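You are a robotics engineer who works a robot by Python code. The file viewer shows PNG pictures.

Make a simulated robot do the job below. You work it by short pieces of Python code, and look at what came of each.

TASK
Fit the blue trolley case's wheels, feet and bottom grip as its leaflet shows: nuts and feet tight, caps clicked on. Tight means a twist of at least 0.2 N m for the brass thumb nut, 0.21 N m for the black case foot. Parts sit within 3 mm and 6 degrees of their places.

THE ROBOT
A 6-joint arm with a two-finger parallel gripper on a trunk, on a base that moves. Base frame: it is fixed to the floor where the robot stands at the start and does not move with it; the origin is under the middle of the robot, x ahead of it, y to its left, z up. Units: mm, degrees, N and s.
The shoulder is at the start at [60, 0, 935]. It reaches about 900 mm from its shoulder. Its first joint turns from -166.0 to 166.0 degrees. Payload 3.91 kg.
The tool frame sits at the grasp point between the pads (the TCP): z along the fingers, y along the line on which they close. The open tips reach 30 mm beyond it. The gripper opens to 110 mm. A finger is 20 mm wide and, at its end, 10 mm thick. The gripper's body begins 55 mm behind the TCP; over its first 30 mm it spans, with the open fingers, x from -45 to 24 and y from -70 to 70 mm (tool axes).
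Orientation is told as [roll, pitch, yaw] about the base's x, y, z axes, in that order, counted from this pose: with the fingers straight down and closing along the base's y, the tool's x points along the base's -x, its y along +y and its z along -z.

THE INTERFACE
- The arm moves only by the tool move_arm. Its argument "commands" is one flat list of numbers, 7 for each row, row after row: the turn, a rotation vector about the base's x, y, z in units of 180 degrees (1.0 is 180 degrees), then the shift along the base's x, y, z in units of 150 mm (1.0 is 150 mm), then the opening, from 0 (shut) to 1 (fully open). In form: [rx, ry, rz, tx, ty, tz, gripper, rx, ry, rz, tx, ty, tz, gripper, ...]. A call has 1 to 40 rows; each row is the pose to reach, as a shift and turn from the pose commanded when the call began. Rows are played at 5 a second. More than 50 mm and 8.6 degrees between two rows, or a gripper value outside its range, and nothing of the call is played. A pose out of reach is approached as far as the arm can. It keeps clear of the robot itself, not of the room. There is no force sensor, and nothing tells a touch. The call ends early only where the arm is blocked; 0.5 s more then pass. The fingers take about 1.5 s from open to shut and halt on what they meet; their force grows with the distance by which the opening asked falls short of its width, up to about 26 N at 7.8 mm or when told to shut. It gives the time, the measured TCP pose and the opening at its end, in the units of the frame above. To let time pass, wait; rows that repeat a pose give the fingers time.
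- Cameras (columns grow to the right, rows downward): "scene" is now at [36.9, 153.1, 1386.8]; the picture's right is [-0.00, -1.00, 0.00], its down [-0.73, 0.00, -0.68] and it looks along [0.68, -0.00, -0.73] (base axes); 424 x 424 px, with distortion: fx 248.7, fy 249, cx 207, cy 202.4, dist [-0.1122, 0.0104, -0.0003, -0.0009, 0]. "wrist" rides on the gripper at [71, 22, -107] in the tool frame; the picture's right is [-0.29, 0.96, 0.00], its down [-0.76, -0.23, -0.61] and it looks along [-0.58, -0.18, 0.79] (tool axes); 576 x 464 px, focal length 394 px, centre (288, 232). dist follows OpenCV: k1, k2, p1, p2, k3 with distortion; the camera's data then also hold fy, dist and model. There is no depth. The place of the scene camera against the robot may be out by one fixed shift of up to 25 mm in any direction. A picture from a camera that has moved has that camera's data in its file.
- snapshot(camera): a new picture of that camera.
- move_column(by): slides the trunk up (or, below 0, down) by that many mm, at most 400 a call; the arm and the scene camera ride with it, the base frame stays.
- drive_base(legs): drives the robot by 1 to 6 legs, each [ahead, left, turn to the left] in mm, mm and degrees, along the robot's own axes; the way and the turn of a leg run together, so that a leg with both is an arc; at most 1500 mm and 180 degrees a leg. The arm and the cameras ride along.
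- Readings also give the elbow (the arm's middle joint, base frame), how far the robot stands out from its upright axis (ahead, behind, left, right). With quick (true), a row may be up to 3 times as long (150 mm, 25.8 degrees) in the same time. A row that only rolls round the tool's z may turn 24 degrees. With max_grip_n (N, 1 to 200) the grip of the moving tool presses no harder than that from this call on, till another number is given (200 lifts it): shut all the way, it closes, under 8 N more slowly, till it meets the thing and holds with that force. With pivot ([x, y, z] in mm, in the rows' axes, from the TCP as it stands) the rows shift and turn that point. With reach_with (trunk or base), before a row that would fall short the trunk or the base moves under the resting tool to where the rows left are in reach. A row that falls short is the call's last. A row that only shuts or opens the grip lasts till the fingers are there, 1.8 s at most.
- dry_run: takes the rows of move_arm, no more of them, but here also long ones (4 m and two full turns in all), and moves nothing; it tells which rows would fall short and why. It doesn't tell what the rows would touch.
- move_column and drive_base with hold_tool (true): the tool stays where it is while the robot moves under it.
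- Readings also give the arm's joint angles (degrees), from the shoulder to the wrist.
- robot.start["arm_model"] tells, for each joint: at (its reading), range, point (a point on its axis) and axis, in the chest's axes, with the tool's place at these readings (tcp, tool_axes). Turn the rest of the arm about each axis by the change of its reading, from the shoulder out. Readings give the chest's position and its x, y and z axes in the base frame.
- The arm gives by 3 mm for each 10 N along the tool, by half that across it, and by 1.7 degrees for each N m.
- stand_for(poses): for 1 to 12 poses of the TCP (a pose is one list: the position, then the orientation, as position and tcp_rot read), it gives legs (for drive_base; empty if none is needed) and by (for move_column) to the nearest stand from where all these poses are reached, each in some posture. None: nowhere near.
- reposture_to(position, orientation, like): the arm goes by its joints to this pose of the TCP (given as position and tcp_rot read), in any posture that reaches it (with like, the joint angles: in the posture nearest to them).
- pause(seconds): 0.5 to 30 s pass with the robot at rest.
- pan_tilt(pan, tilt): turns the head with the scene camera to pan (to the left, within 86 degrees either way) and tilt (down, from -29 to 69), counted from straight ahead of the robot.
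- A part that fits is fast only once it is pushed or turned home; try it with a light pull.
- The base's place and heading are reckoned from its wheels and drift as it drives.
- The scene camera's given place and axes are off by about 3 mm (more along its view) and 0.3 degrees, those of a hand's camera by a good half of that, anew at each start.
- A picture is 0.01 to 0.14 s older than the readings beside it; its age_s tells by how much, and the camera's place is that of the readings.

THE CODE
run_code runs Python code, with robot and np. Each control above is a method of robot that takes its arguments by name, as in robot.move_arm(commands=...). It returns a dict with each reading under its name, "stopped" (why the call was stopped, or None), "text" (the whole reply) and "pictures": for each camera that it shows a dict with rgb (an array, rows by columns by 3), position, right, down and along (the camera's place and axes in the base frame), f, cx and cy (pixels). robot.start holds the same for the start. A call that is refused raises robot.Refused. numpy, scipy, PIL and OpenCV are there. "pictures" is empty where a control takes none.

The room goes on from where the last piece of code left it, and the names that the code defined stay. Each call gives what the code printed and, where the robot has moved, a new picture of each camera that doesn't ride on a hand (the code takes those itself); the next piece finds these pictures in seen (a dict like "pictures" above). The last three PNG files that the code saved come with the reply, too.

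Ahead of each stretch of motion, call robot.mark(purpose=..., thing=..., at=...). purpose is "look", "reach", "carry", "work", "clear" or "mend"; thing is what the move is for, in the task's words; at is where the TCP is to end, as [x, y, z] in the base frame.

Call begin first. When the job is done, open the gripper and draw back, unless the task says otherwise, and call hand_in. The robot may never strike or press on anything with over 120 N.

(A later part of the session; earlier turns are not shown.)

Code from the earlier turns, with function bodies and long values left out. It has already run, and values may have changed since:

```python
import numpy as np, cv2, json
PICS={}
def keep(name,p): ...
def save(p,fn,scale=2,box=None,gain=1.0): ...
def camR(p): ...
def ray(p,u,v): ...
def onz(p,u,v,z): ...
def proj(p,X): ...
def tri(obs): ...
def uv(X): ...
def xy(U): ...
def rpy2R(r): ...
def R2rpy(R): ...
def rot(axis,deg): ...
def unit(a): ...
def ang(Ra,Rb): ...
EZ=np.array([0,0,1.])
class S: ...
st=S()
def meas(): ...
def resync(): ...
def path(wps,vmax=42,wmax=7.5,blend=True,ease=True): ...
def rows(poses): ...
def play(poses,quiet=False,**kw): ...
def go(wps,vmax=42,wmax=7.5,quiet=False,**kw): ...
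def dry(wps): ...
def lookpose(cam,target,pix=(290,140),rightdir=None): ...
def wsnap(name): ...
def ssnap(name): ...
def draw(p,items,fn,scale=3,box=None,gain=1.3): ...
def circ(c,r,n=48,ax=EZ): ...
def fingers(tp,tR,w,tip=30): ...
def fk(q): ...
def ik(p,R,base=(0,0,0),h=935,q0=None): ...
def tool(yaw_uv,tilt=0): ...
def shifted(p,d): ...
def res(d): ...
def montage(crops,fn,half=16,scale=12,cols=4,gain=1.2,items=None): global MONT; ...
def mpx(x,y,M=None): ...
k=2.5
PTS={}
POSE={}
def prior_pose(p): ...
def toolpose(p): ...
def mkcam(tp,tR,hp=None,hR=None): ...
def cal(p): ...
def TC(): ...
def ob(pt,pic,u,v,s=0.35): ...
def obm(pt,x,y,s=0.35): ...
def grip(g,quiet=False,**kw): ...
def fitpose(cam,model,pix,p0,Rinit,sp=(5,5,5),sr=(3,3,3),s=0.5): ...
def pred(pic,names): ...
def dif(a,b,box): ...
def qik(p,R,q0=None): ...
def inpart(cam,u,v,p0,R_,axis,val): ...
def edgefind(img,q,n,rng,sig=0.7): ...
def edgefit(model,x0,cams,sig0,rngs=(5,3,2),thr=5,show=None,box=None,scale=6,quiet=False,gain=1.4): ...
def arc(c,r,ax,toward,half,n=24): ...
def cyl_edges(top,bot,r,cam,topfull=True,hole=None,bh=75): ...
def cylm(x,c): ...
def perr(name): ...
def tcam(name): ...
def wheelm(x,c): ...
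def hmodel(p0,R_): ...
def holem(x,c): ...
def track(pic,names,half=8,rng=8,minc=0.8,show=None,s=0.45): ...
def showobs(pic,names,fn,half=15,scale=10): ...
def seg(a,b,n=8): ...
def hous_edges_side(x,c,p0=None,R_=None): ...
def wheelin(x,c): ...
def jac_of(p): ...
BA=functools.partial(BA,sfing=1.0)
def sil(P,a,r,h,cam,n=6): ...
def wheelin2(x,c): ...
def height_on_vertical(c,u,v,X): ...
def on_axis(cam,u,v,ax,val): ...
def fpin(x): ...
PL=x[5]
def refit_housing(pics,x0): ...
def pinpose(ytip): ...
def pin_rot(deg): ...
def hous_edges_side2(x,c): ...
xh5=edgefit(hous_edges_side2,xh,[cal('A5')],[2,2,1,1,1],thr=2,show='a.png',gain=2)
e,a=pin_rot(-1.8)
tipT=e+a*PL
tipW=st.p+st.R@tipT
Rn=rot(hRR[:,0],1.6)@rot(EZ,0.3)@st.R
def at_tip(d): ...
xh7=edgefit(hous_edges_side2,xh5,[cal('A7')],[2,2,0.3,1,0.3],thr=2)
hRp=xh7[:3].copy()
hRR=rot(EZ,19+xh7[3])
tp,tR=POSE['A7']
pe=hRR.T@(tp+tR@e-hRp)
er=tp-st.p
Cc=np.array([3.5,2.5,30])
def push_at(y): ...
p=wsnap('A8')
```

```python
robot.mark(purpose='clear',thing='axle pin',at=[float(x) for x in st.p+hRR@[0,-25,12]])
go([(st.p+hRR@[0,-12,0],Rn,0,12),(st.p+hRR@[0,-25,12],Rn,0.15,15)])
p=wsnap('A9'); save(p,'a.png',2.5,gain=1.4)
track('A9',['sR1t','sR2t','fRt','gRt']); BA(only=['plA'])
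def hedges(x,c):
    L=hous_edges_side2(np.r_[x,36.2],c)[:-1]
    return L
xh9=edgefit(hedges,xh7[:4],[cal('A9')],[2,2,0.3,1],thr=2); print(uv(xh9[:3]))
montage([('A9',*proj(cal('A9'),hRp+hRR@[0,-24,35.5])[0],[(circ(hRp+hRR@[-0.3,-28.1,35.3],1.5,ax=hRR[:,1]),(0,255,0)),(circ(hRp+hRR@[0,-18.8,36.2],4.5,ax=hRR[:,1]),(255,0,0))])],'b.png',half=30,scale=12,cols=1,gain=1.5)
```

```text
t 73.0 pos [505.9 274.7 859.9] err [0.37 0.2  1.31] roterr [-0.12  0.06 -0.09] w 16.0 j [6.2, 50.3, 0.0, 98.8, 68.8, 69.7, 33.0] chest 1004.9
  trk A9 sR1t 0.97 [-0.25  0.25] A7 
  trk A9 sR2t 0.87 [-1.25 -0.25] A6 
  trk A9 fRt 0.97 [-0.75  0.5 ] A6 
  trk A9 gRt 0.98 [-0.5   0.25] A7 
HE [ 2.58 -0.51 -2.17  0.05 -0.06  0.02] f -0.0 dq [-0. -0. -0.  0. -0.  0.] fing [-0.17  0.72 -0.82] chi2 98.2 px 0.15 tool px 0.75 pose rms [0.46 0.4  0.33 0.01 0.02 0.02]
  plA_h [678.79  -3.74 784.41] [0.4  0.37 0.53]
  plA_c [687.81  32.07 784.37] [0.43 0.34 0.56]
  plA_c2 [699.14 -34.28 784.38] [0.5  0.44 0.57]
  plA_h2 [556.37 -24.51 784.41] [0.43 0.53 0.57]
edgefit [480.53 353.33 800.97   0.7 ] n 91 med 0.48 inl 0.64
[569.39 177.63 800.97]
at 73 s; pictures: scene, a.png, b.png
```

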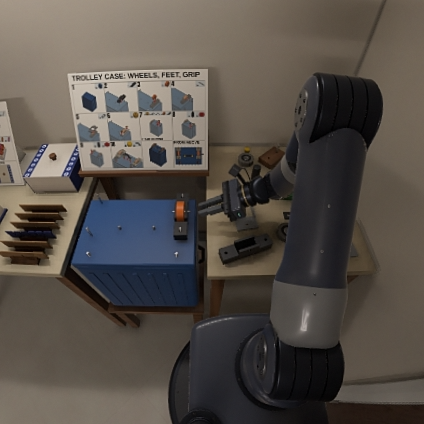

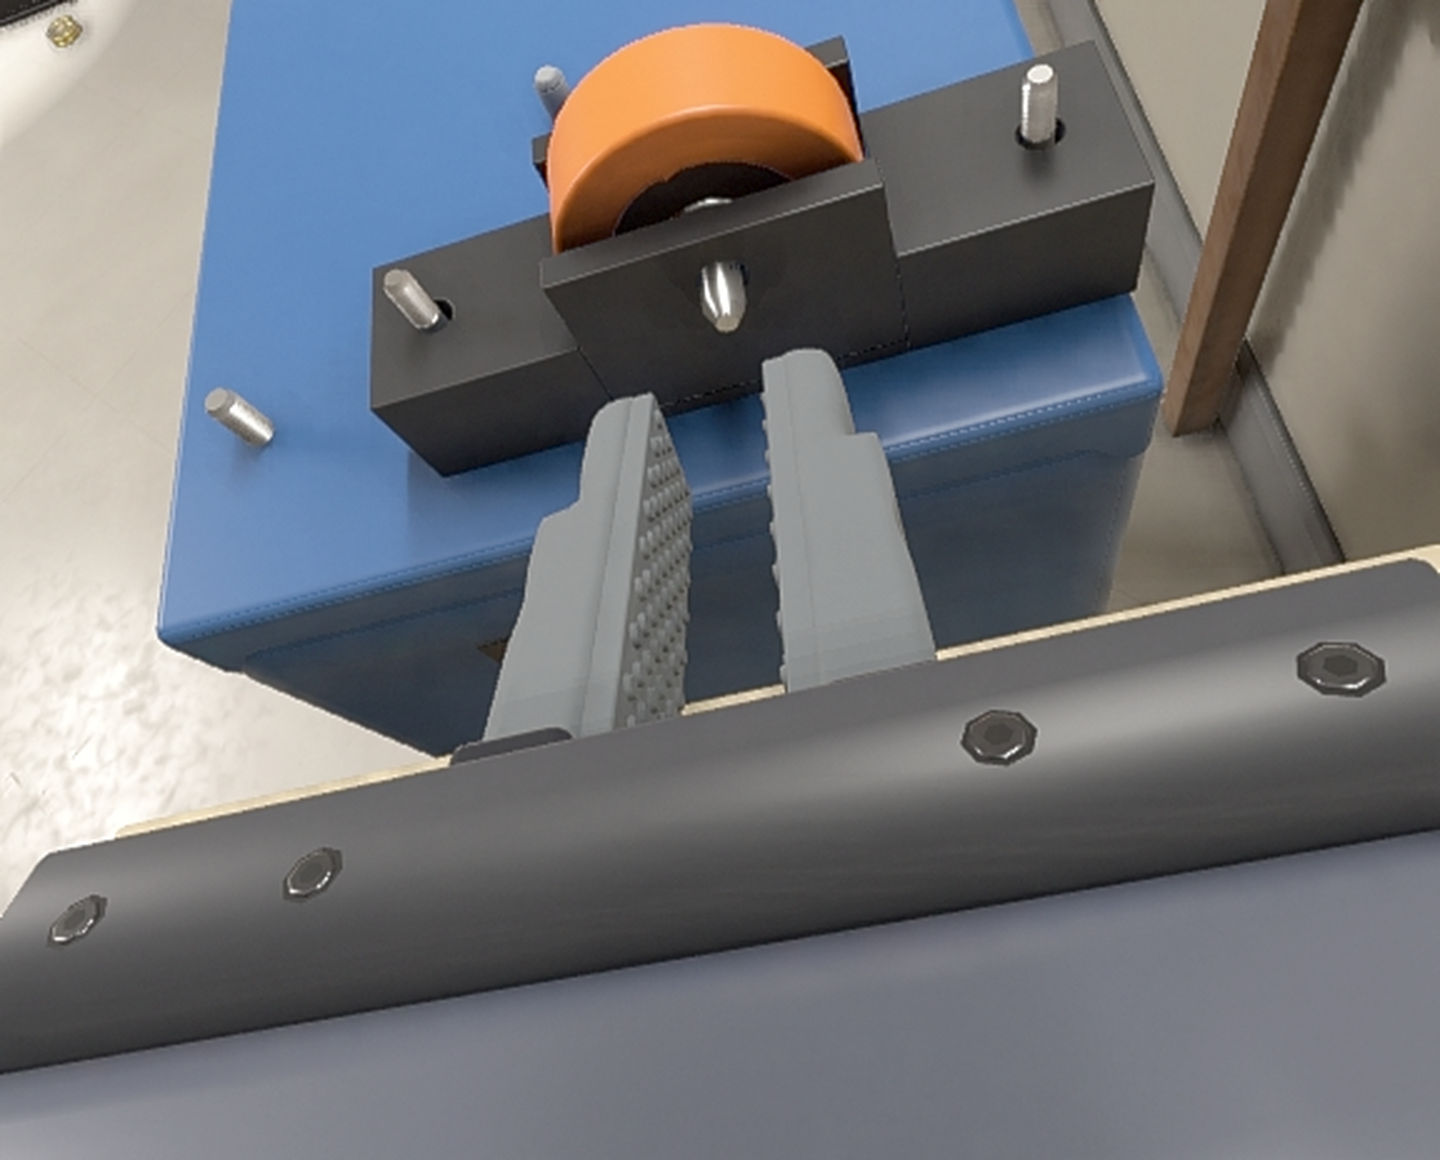

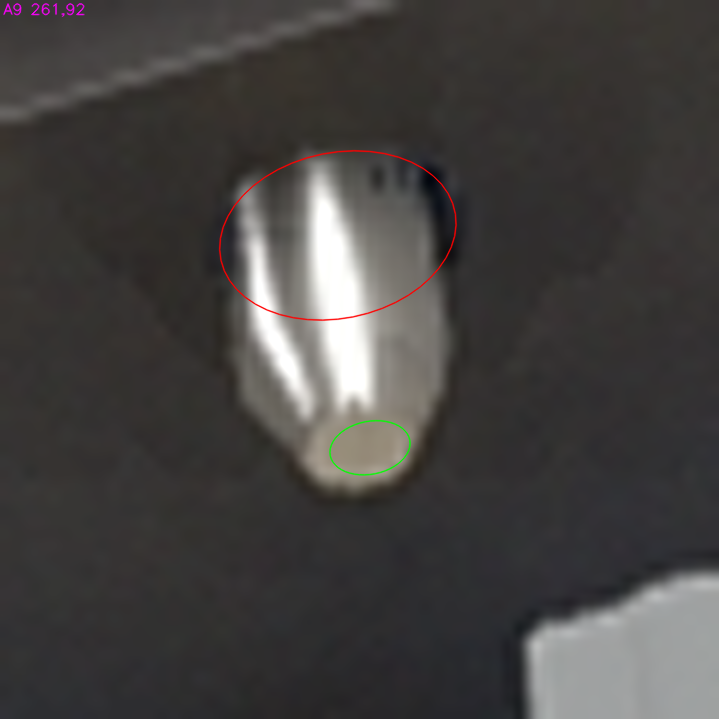

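```python
def yaw_of(a,b): d=uv(b-a); return np.degrees(np.arctan2(d[1],d[0]))
yA=yaw_of(PTS['plA_h2'],PTS['plA_h']); cA=(PTS['plA_h2']+PTS['plA_h'])/2; print(yA,uv(cA))
Rg=tool(yA); pgA=np.r_[cA[:2],812.8]+Rg[:,0]*12
robot.mark(purpose='reach',thing='retaining plate',at=[float(x) for x in pgA])
wps=[(xy([585,40,895]),tool(-55,-38),0.45),(pgA+[0,0,60],tool(-12,-8),0.75),(pgA+[0,0,42],Rg,0.78)]
dry(wps); go(wps)
p=wsnap('P1'); save(p,'a.png',2.5,gain=1.3)
track('P1',['plA_h','plA_h2','yel1'])
```

```text
9.627120344460707 [617.58 -14.13 784.41]
17 every row is in reach
t 77.0 pos [579.3 183.3 855.3] err [1.3  1.34 0.5 ] roterr [-0.09 -0.05  0.17] w 85.9 j [-3.5, 39.5, 0.0, 91.7, -0.2, 48.8, -6.5] chest 1004.9
  trk P1 plA_h 0.91 [-0.5  0.5] C3 
  trk P1 plA_h2 0.73 [ 7.25 -7.25] H10 REJ
  trk P1 yel1 0.52 [0.25 8.  ] H6 REJ
at 77 s; pictures: scene, a.png
```

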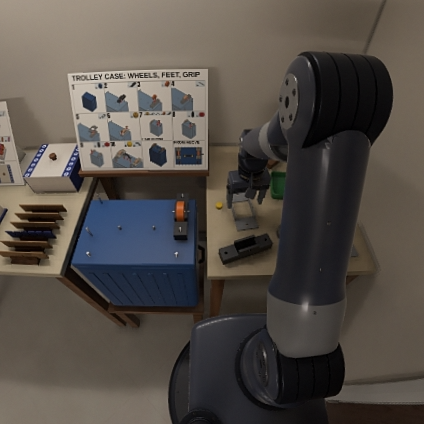

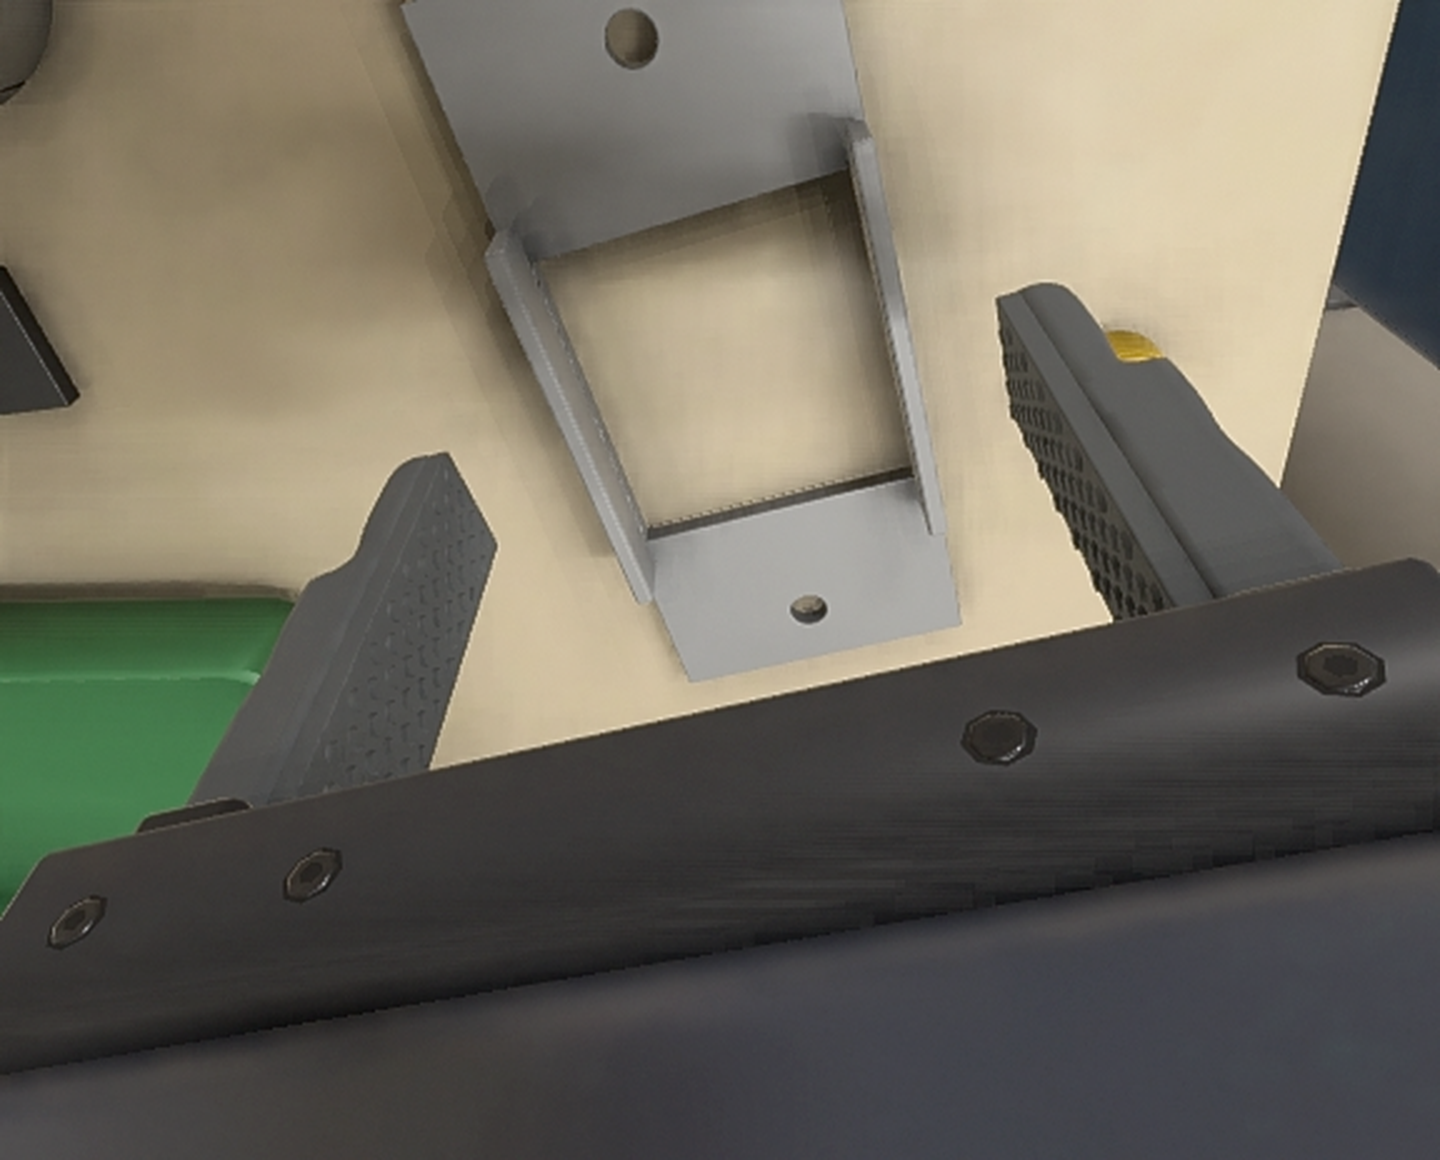

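```python
def obcirc(name,pic,r,X=None,s=0.3,rngs=(5,2,1.5),show=None,**kw):
    c=cal(pic); X=PTS[name] if X is None else X
    x=edgefit(lambda x,c:[arc(np.r_[x[:2],X[2]],x[2],EZ,c['position'],172,28)],[X[0],X[1],r],[c],[3,3,0.3],rngs=rngs,quiet=True,show=show,**kw)
    q=proj(c,np.r_[x[:2],X[2]])[0]; print('  circ',name,pic,'r',x[2].round(2),'dpx',q-proj(c,X)[0]); ob(name,pic,*q,s)
obcirc('plA_h2','P1',4.5); obcirc('plA_h','P1',4.5); track('P1',['plA_c','plA_c2']); BA(only=['plA'])
yA=yaw_of(PTS['plA_h2'],PTS['plA_h']); cA=(PTS['plA_h2']+PTS['plA_h'])/2; RA_=rot(EZ,19+yA); c=cal('P1')
for n,(a,b,dz) in {'win near r':(540,262,0),'win near l':(850,171,0),'win far r':(648,541,0),'win far l':(915,480,0),'fl near r out':(486,256,14),'fl near r in':(503,250,14),'fl near l in':(853,142,14),'fl near l out':(872,137,14),'fl far r out':(639,603,14),'fl far l in':(931,534,14),'fl far l out':(946,531,14)}.items(): print(n,RA_.T@(onz(c,a/k,b/k,cA[2]+dz)-cA))
Rg=tool(yA); pgA=np.r_[cA[:2],813.0]+Rg[:,0]*12-perr('P1')*0.7
go([(pgA,Rg,0.75)],vmax=18)
grip(0)
p=wsnap('P2'); save(p,'a.png',2.5,gain=1.3)
```

```text
circ plA_h2 P1 r 4.38 dpx [0.07 0.66]
  circ plA_h P1 r 4.3 dpx [-0.41  0.25]
  trk P1 plA_c 0.7 [-2.75  1.25] H1 REJ
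  trk P1 plA_c2 0.92 [-1.25  0.25] H1 
HE [ 2.59 -0.52 -2.15  0.05 -0.07  0.01] f -0.0 dq [-0. -0. -0. -0. -0.  0.] fing [-0.17  0.72 -0.81] chi2 100.7 px 0.16 tool px 0.75 pose rms [0.46 0.38 0.32 0.01 0.02 0.02]
  plA_h [678.87  -3.82 784.32] [0.34 0.32 0.47]
  plA_c [687.89  32.   784.27] [0.39 0.31 0.5 ]
  plA_c2 [699.29 -34.62 784.22] [0.44 0.37 0.51]
  plA_h2 [556.44 -24.38 784.36] [0.32 0.34 0.51]
win near r [-32.49 -28.39   0.  ]
win near l [-32.04  29.73   0.  ]
win far r [ 32.69 -29.85   0.  ]
win far l [33.73 29.97  0.  ]
fl near r out [-40.08 -32.85  14.  ]
fl near r in [-40.21 -29.66  14.  ]
fl near l in [-40.29  30.49  14.  ]
fl near l out [-40.16  33.52  14.  ]
fl far r out [ 38.52 -33.03  14.  ]
fl far l in [38.28 30.31 14.  ]
fl far l out [38.41 33.36 14.  ]
t 78.1 pos [578.7 182.2 811.8] err [ 1.15  1.16 -0.97] roterr [ 0.22  0.23 -0.04] w 82.8 j [-3.2, 44.7, 0.0, 92.5, 0.5, 43.0, -6.8] chest 1004.9
t 79.4 pos [578.8 181.7 811.9] err [ 1.25  0.66 -0.87] roterr [ 0.18  0.1  -0.04] w 67.1 j [-3.2, 44.6, 0.0, 92.5, 0.4, 42.8, -6.7] chest 1004.9
at 79 s; pictures: scene, a.png
```

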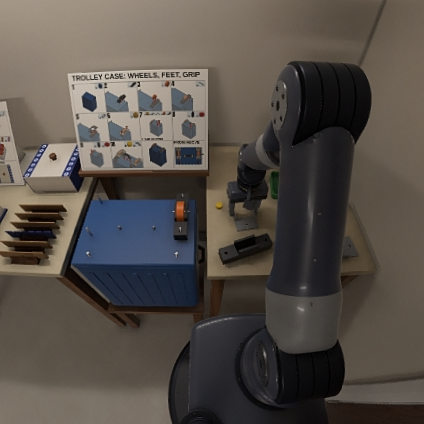

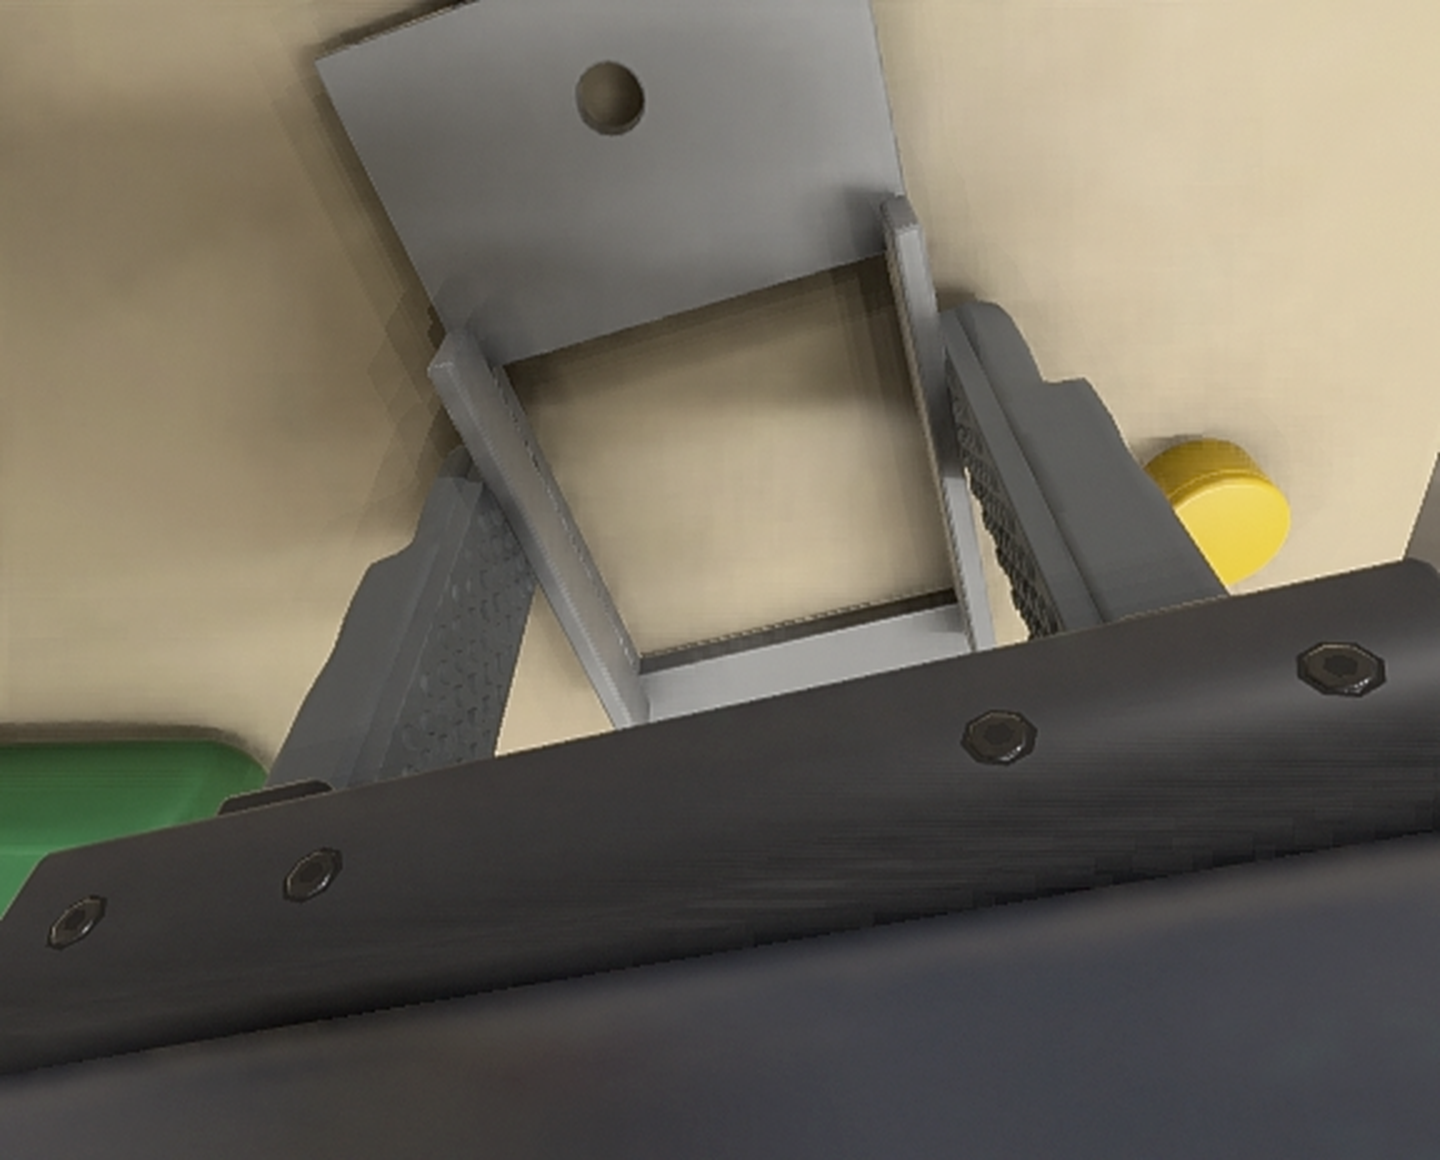

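```python
def plate_edges(x,c,far=True):
    # plate top-face centre in the tool frame; z down
    R_=rot([0,0,1],x[5])@rot([0,1,0],x[4])@rot([1,0,0],x[3]); p0=x[:3]
    E=[([32.6,-26,0],[32.6,26,0],12),([76.6,-33.6,0],[42,-33.6,0],10),([72,33.6,0],[44,33.6,0],8),([76.6,-33.6,0],[76.6,-17,0],6),([-32.6,-27,0],[-32.6,27,0],10)]
    return [p0+seg(np.array(a),np.array(b),n)@R_.T for a,b,n in E]+[arc(p0+R_@[62.05,0,0],4.38,R_[:,2],[100,0,0],174,28)]
tp,tR=toolpose(PICS['P2']); x0=np.r_[tR.T@(cA-tp),0,0,0]; print(x0)
xp=edgefit(plate_edges,x0,[tcam('P2')],[3,3,0.6,0.3,0.3,1],thr=3,show='b.png')
midR=(PTS['sR1t']+PTS['sR2t'])/2; yR=yaw_of(PTS['sR2t'],PTS['sR1t']); Rp=tool(yR+xp[5])
def plate_at(ztop,mid): return np.r_[mid[:2],ztop]-Rp@xp[:3]
robot.mark(purpose='carry',thing='retaining plate',at=[float(x) for x in plate_at(833.5,midR)])
go([(st.p+[0,0,30],Rg,0,20),(xy([590,30,905]),tool(7),0),(plate_at(884,midR)+xy([0,-20,0]),Rp,0),(plate_at(875,midR),Rp,0,15)])
p=wsnap('P3'); save(p,'a.png',2.5,gain=1.3)
```

```text
[-12.01  -0.43  27.94   0.     0.     0.  ]
edgefit [-10.86  -0.4   27.06   0.89   0.05   0.33] n 72 med 0.19 inl 0.97
t 82.1 pos [469.6 349.  901.6] err [-0.32  0.24 -0.46] roterr [-0.26  0.12 -0.06] w 67.1 j [-29.2, 35.3, 0.0, 88.5, 0.0, 56.3, 28.0] chest 1004.9
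at 82 s; pictures: scene, b.png, a.png
```

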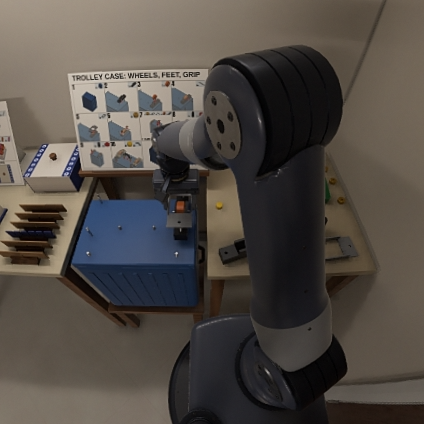

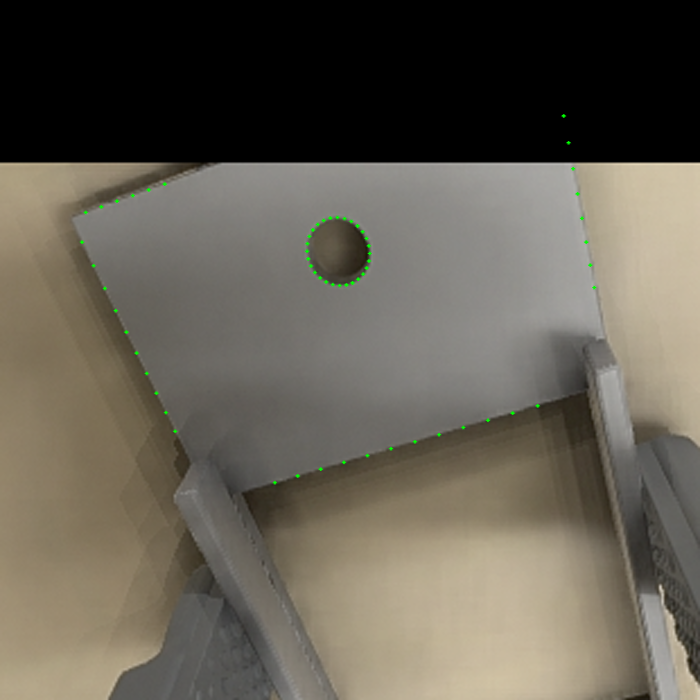

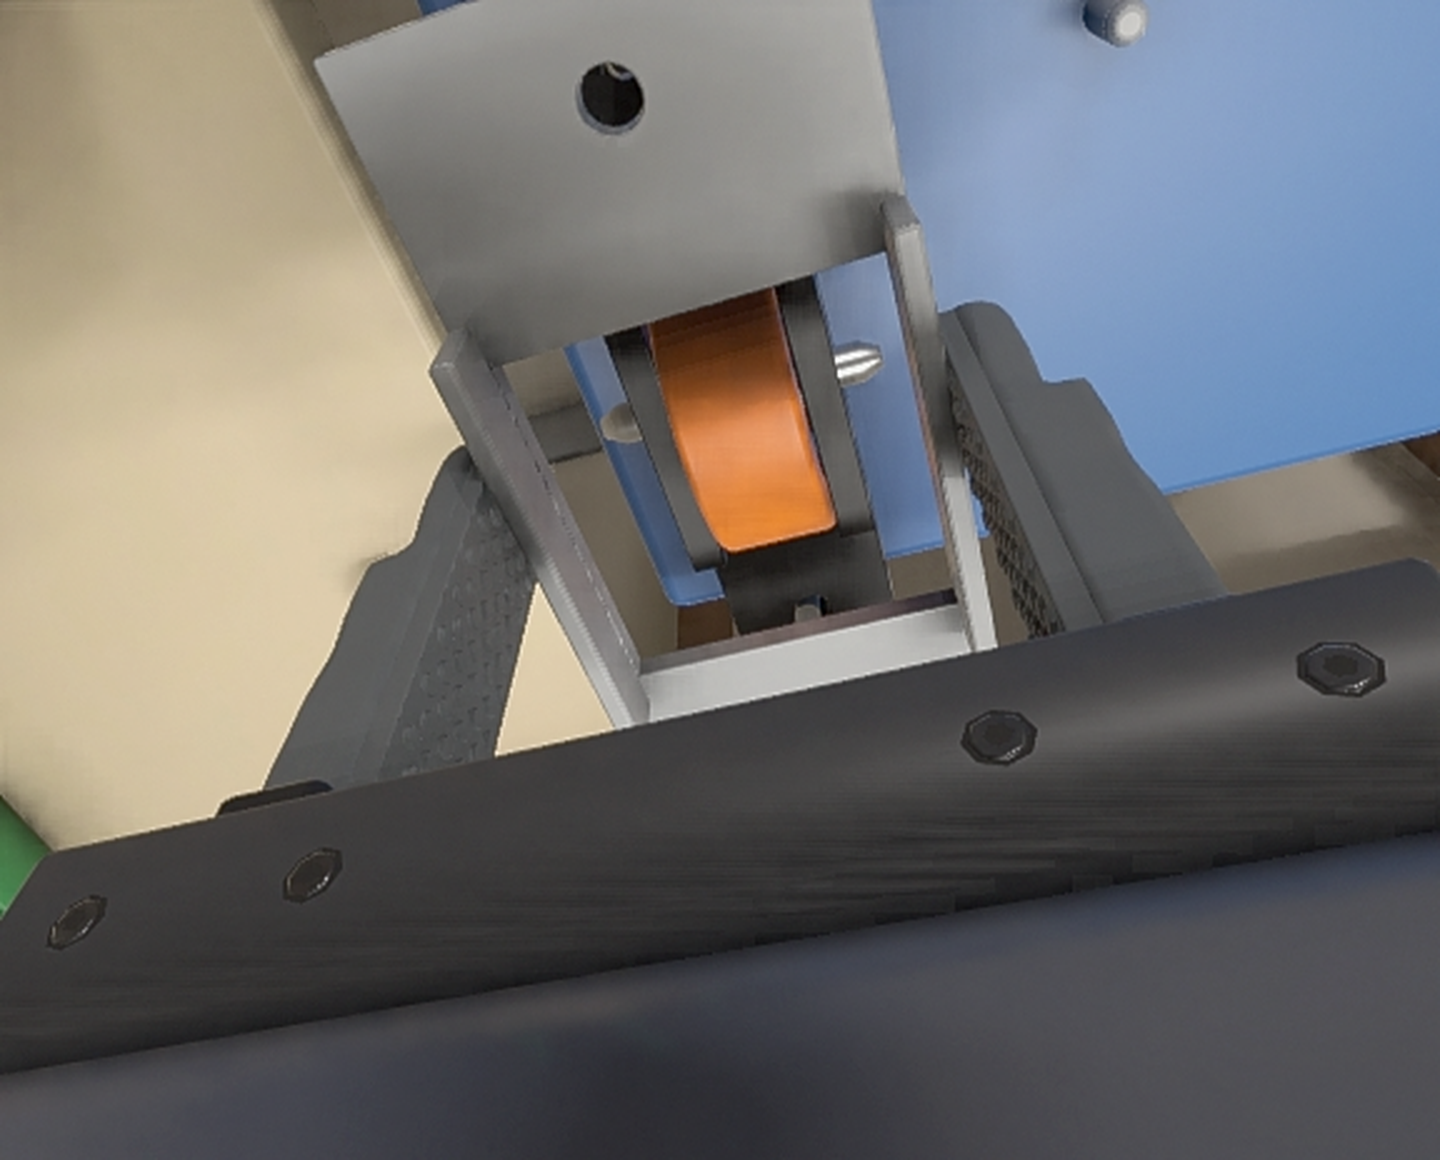

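```python
track('P3',['gRt']); BA(only=['sR1'])
c=cal('P3'); hRp=xh9[:3].copy(); hRR=rot(EZ,19+xh9[3])
print('pin ends',hRR.T@(onz(c,883/k,359/k,836.3)-hRp),hRR.T@(onz(c,600/k,427/k,836.3)-hRp))
xp=edgefit(plate_edges,xp,[tcam('P3')],[3,3,0.6,0.3,0.3,1],thr=3)
def plate_off(pic,n1,n2):
    tp,tR=toolpose(PICS[pic]); R_=rot([0,0,1],xp[5])
    o=[uv(tp+tR@(xp[:3]+R_@[x,0,0])-PTS[n]) for n,x in((n1,62.05),(n2,-62.05))]; print('holes - studs',o); return (o[0]+o[1])/2
o=plate_off('P3','sR2t','sR1t')
q=st.p-xy([o[0]-0.2,o[1]-0.3,0]); q[2]=st.p[2]-(o[2]-8)
go([(q+[0,0,15],Rp,0,10),(q,Rp,0,10)])
p=wsnap('P4'); save(p,'a.png',2.5,gain=1.3)
track('P4',['gRt']); BA(only=['sR1']); o=plate_off('P4','sR2t','sR1t')
```

```text
trk P3 gRt 0.99 [-2.25 -0.75] H6 
HE [ 2.57 -0.52 -2.2   0.05 -0.07  0.01] f -0.0 dq [-0. -0. -0. -0. -0.  0.] fing [-0.18  0.71 -0.9 ] chi2 103.7 px 0.15 tool px 0.75 pose rms [0.45 0.4  0.32 0.01 0.02 0.02]
  sR1t [630.79 177.28 843.91] [0.19 0.24 0.32]
pin ends [ 0.54 27.74 35.33] [ -1.03 -29.11  35.33]
edgefit [-10.78  -0.64  26.71   0.87   0.26   0.73] n 72 med 0.25 inl 0.82
holes - studs [array([-0.46,  1.22, 31.07]), array([-0.5 ,  0.25, 30.94])]
t 83.2 pos [471.8 349.2 878.7] err [ 1.09  0.64 -0.36] roterr [-0.29  0.21 -0.06] w 67.1 j [-29.0, 37.7, 0.0, 89.3, 0.0, 53.1, 27.8] chest 1004.9
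  trk P4 gRt 0.99 [-0.75 -0.75] H6 
HE [ 2.55 -0.52 -2.22  0.05 -0.07  0.01] f -0.0 dq [-0. -0. -0. -0. -0.  0.] fing [-0.18  0.7  -0.94] chi2 104.2 px 0.15 tool px 0.76 pose rms [0.44 0.4  0.32 0.01 0.02 0.02]
  sR1t [630.78 177.26 843.91] [0.19 0.24 0.32]
holes - studs [array([0.71, 0.09, 8.18]), array([ 0.66, -0.79,  7.82])]
at 83 s; pictures: scene, a.png
```

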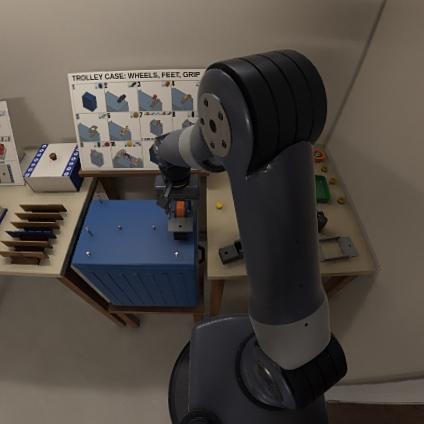

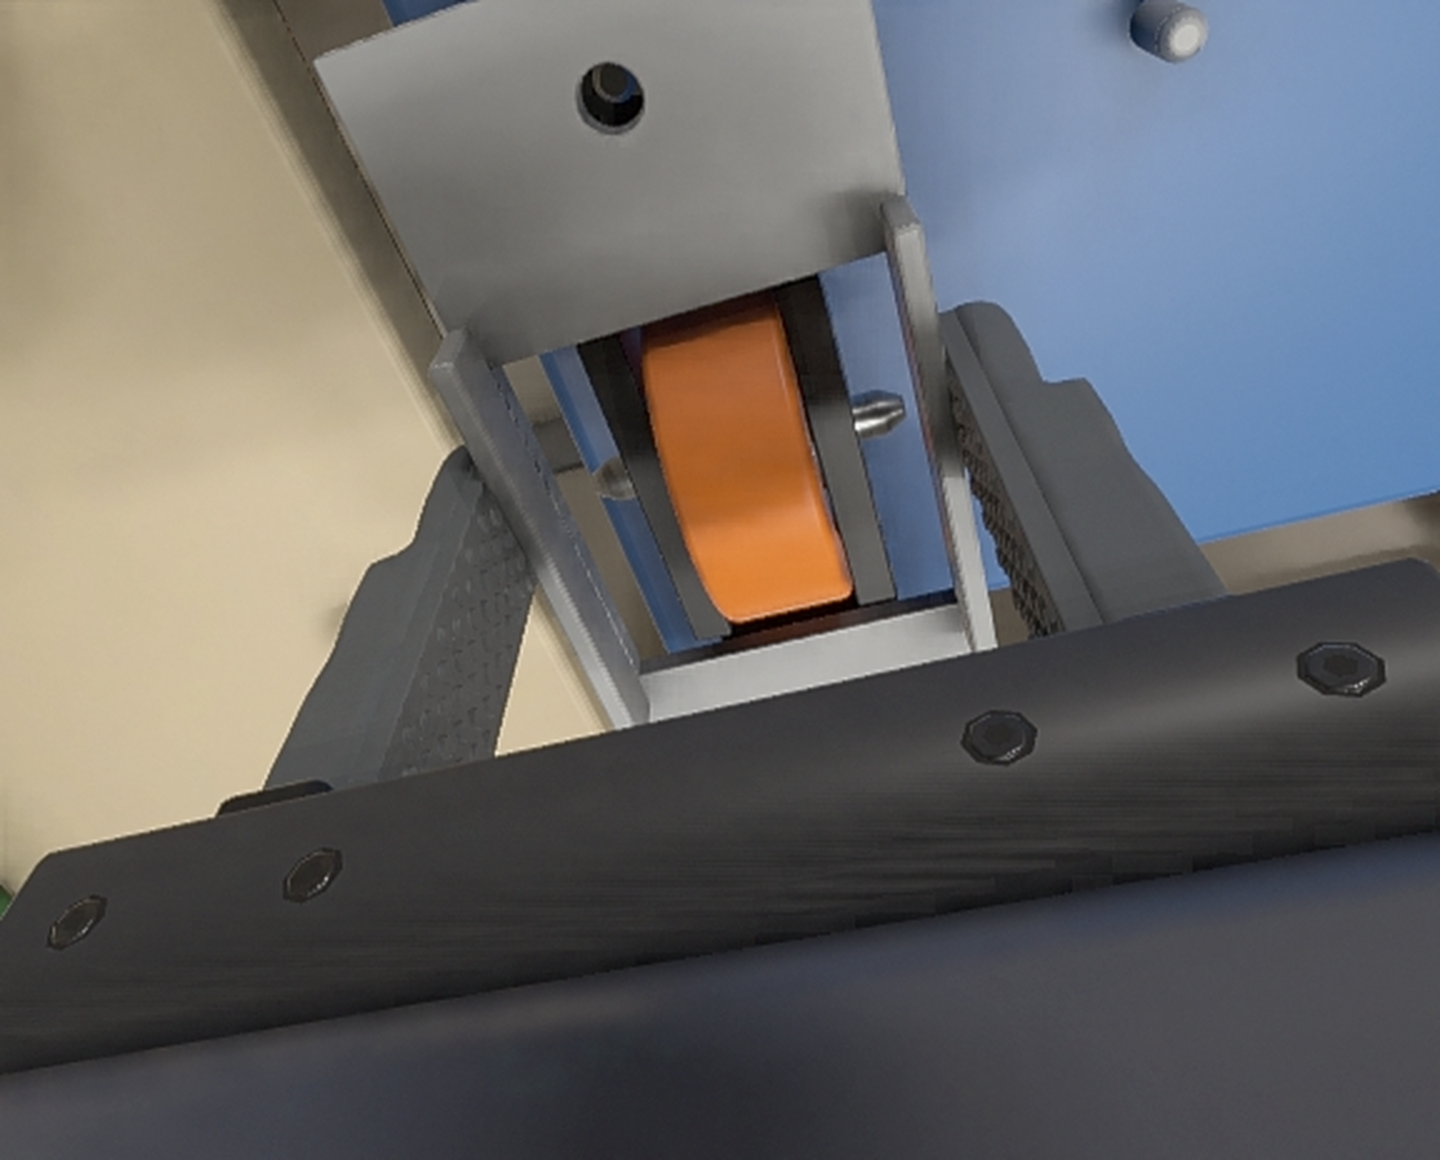

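```python
q=st.p+xy([-0.4,0.5,0])
go([(q-[0,0,3],Rp,0,6),(q-[0,0,18.8],Rp,0,7)])
p=wsnap('P5'); save(p,'a.png',2.5,gain=1.3)
track('P5',['gRt']); BA(only=['sR1']); xp5=edgefit(plate_edges,xp,[tcam('P5')],[3,3,0.6,0.3,0.3,1],thr=3); o=plate_off('P5','sR2t','sR1t')
```

```text
t 84.2 pos [470.3 349.9 862.2] err [0.13 1.   1.94] roterr [-0.16  0.15 -0.06] w 67.1 j [-29.0, 39.5, 0.0, 89.9, 0.1, 50.6, 27.8] chest 1004.9
  trk P5 gRt 0.99 [ 0.  -0.5] H6 
HE [ 2.54 -0.52 -2.22  0.05 -0.07  0.01] f -0.0 dq [-0. -0. -0. -0. -0.  0.] fing [-0.18  0.7  -0.95] chi2 104.3 px 0.15 tool px 0.76 pose rms [0.43 0.39 0.31 0.01 0.02 0.02]
  sR1t [630.78 177.26 843.9 ] [0.19 0.24 0.32]
edgefit [-10.75  -0.4   26.66   0.79   0.21   0.51] n 66 med 0.41 inl 0.86
holes - studs [array([ 0.67,  0.63, -8.5 ]), array([ 0.63, -0.4 , -8.63])]
at 84 s; pictures: scene, a.png
```

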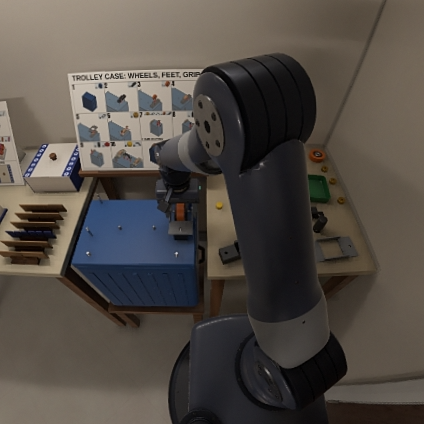

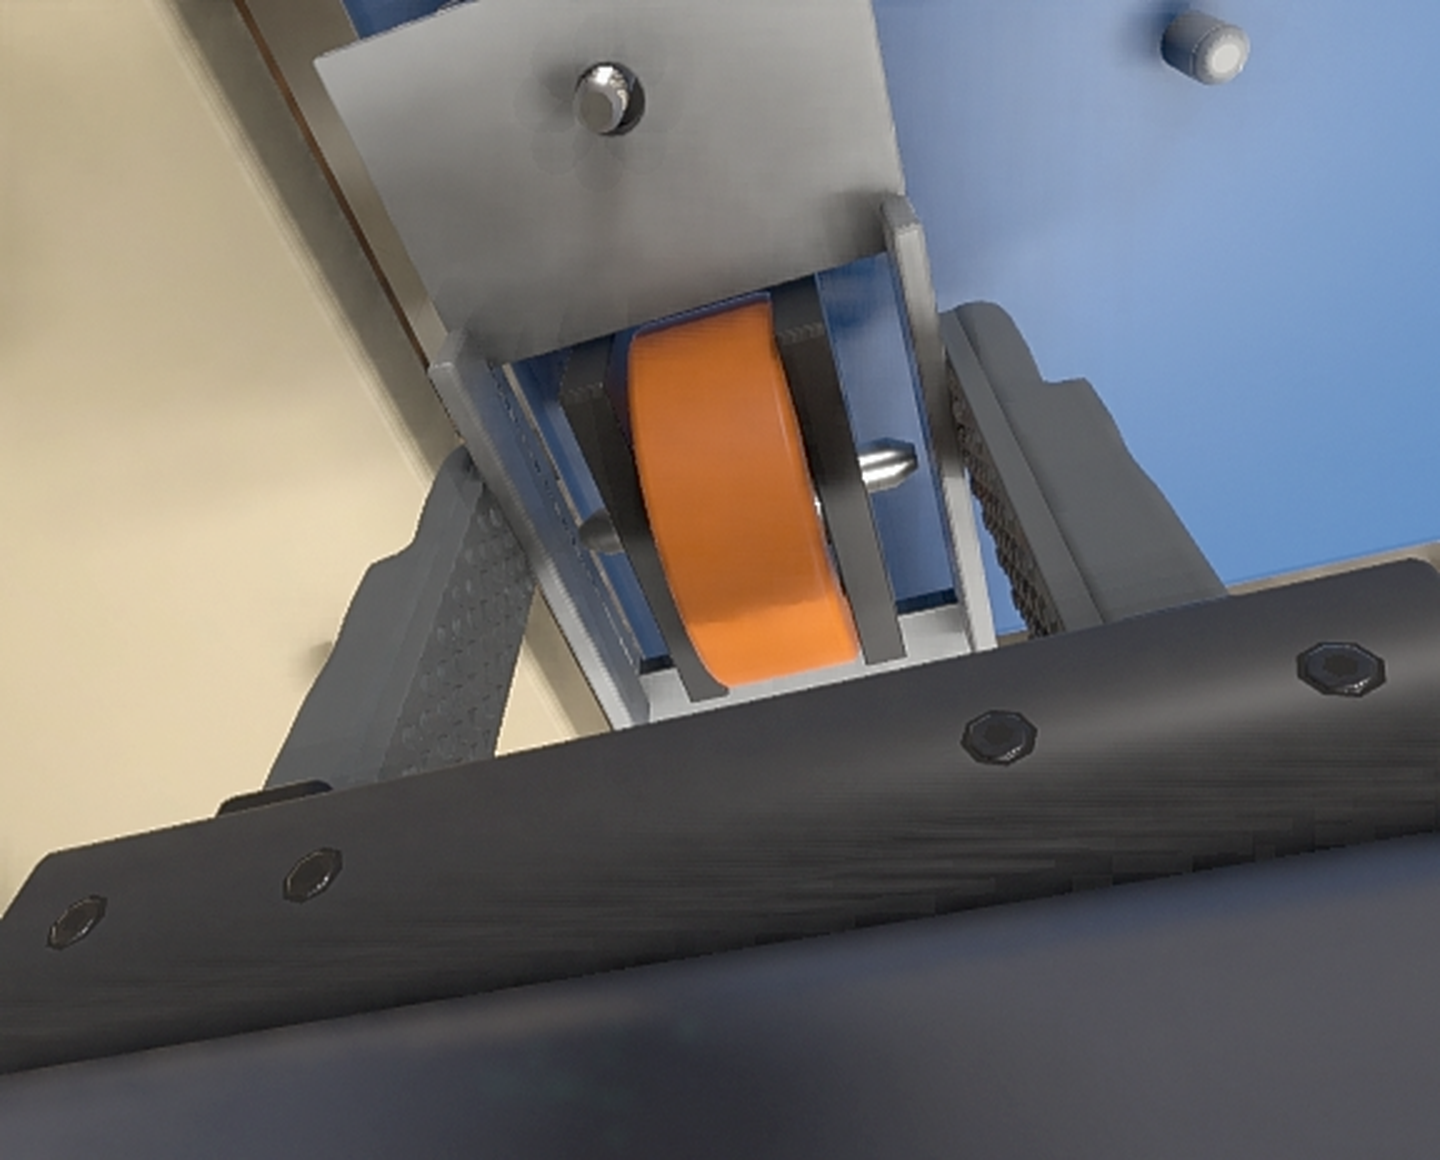

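```python
robot.mark(purpose='clear',thing='retaining plate',at=[float(x) for x in xy([552,168,925])])
grip(0.73)
go([(st.p+[0,0,40],Rp,0.73,20),(xy([552,168,925]),tool(-3),0.73)])
p=wsnap('P6'); save(p,'a.png',2.5,gain=1.3)
track('P6',['sR1t','sR2t']); BA(only=['sR'])
for a,b in [(651,394),(640,482),(607,498),(566,722),(765,366),(799,450),(808,452),(828,525),(857,675)]: print((a,b),on_axis(TC(),a/k,b/k,0,10))
```

```text
t 84.8 pos [472.2 349.9 860.8] err [2.03 1.   0.54] roterr [-0.29  0.21 -0.06] w 80.2 j [-29.0, 39.7, 0.0, 89.8, 0.1, 50.6, 27.7] chest 1004.9
t 86.0 pos [469.5 338.1 925.5] err [ 2.27 -0.46  0.5 ] roterr [0.  0.  0.2] w 80.2 j [-28.3, 31.9, 0.0, 89.2, 0.0, 59.0, 30.9] chest 1004.9
  trk P6 sR1t 0.55 [2.5 8. ] H10 REJ
  trk P6 sR2t 0.62 [-0.5   2.75] H8 REJ
HE [ 2.54 -0.52 -2.22  0.05 -0.07  0.01] f -0.0 dq [-0. -0. -0. -0. -0.  0.] fing [-0.18  0.7  -0.95] chi2 104.3 px 0.15 tool px 0.76 pose rms [0.43 0.39 0.31 0.01 0.02 0.02]
  sR2t [506.64 175.68 844.07] [0.19 0.22 0.31]
  sR1t [630.78 177.26 843.9 ] [0.19 0.24 0.32]
  sR2b [506.37 175.92 800.48] [0.9  0.47 2.91]
(651, 394) [10.   -9.02 28.68]
(640, 482) [10.   -9.04  3.11]
(607, 498) [ 10.   -13.55   1.21]
(566, 722) [ 10.   -13.89 -39.81]
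(765, 366) [10.    9.12 27.43]
(799, 450) [10.   12.64  0.71]
(808, 452) [10.   13.74 -0.35]
(828, 525) [ 10.    14.85 -17.19]
(857, 675) [ 10.    15.42 -42.06]
at 86 s; pictures: scene, a.png
```

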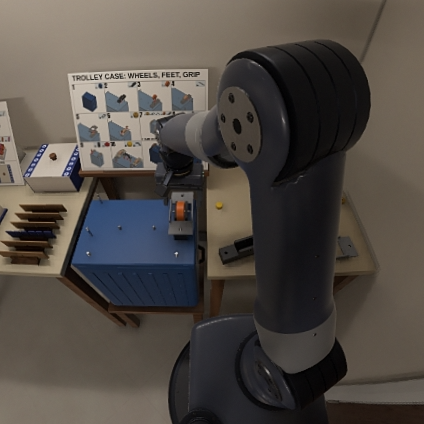

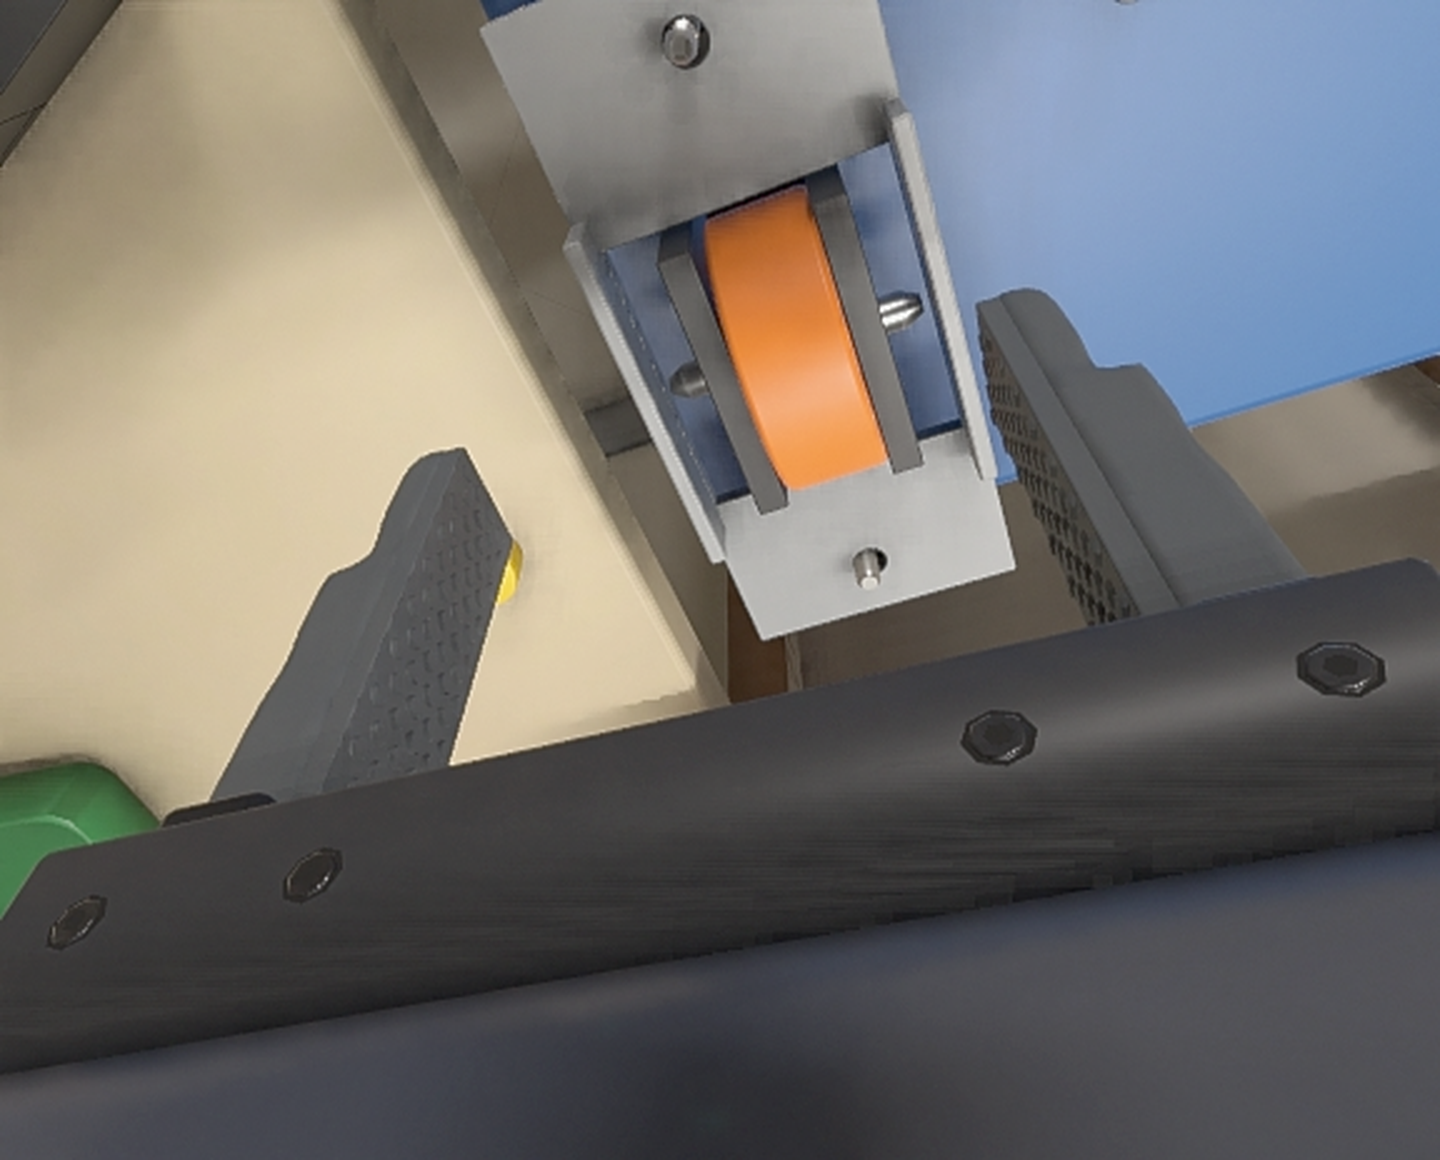

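```python
ZT=780.2
def low_grasp(center_xy,R_,clear=2.2,x0=4.5,z0=None):
    """TCP so that the part's upright axis meets the tip edge at tool x=x0 and the tips' low corner is `clear` above z0"""
    z0=ZT if z0 is None else z0
    low=min((R_@np.array([xx,0,30]))[2] for xx in(10,-10))
    p=np.r_[center_xy[:2],0]-R_@np.array([x0,0,30]); p[2]=z0+clear-low
    return p
Rn2=tool(-78,20); pg=low_grasp(PTS['n2'],Rn2); print(uv(pg),qik(pg,Rn2))
robot.mark(purpose='reach',thing='brass thumb nut',at=[float(x) for x in pg])
wps=[(xy([760,-230,925]),tool(-62,15),0.42),(pg-Rn2[:,2]*45,Rn2,0.37)]
dry(wps); go(wps)
p=wsnap('N1'); save(p,'a.png',2.5,gain=1.3)
track('N1',['n2','n3','or2'])
```

```text
[ 808.29 -344.81  814.01] (array([ 21.,  78.,  25., -18.,  67.,  63.]), np.float64(0.0), 671)
15 every row is in reach
t 90.4 pos [870.  -47.6 857.5] err [1.42 2.08 1.2 ] roterr [-0.07 -0.26  0.17] w 40.9 j [19.1, 72.4, 0.0, 28.4, -18.2, 69.2, 63.7] chest 1006.0
  trk N1 n2 0.89 [-0.25  0.5 ] W1 
  trk N1 n3 0.89 [-1.    0.75] A1 
  trk N1 or2 0.76 [0.5 0. ] A2 REJ
at 90 s; pictures: scene, a.png
```

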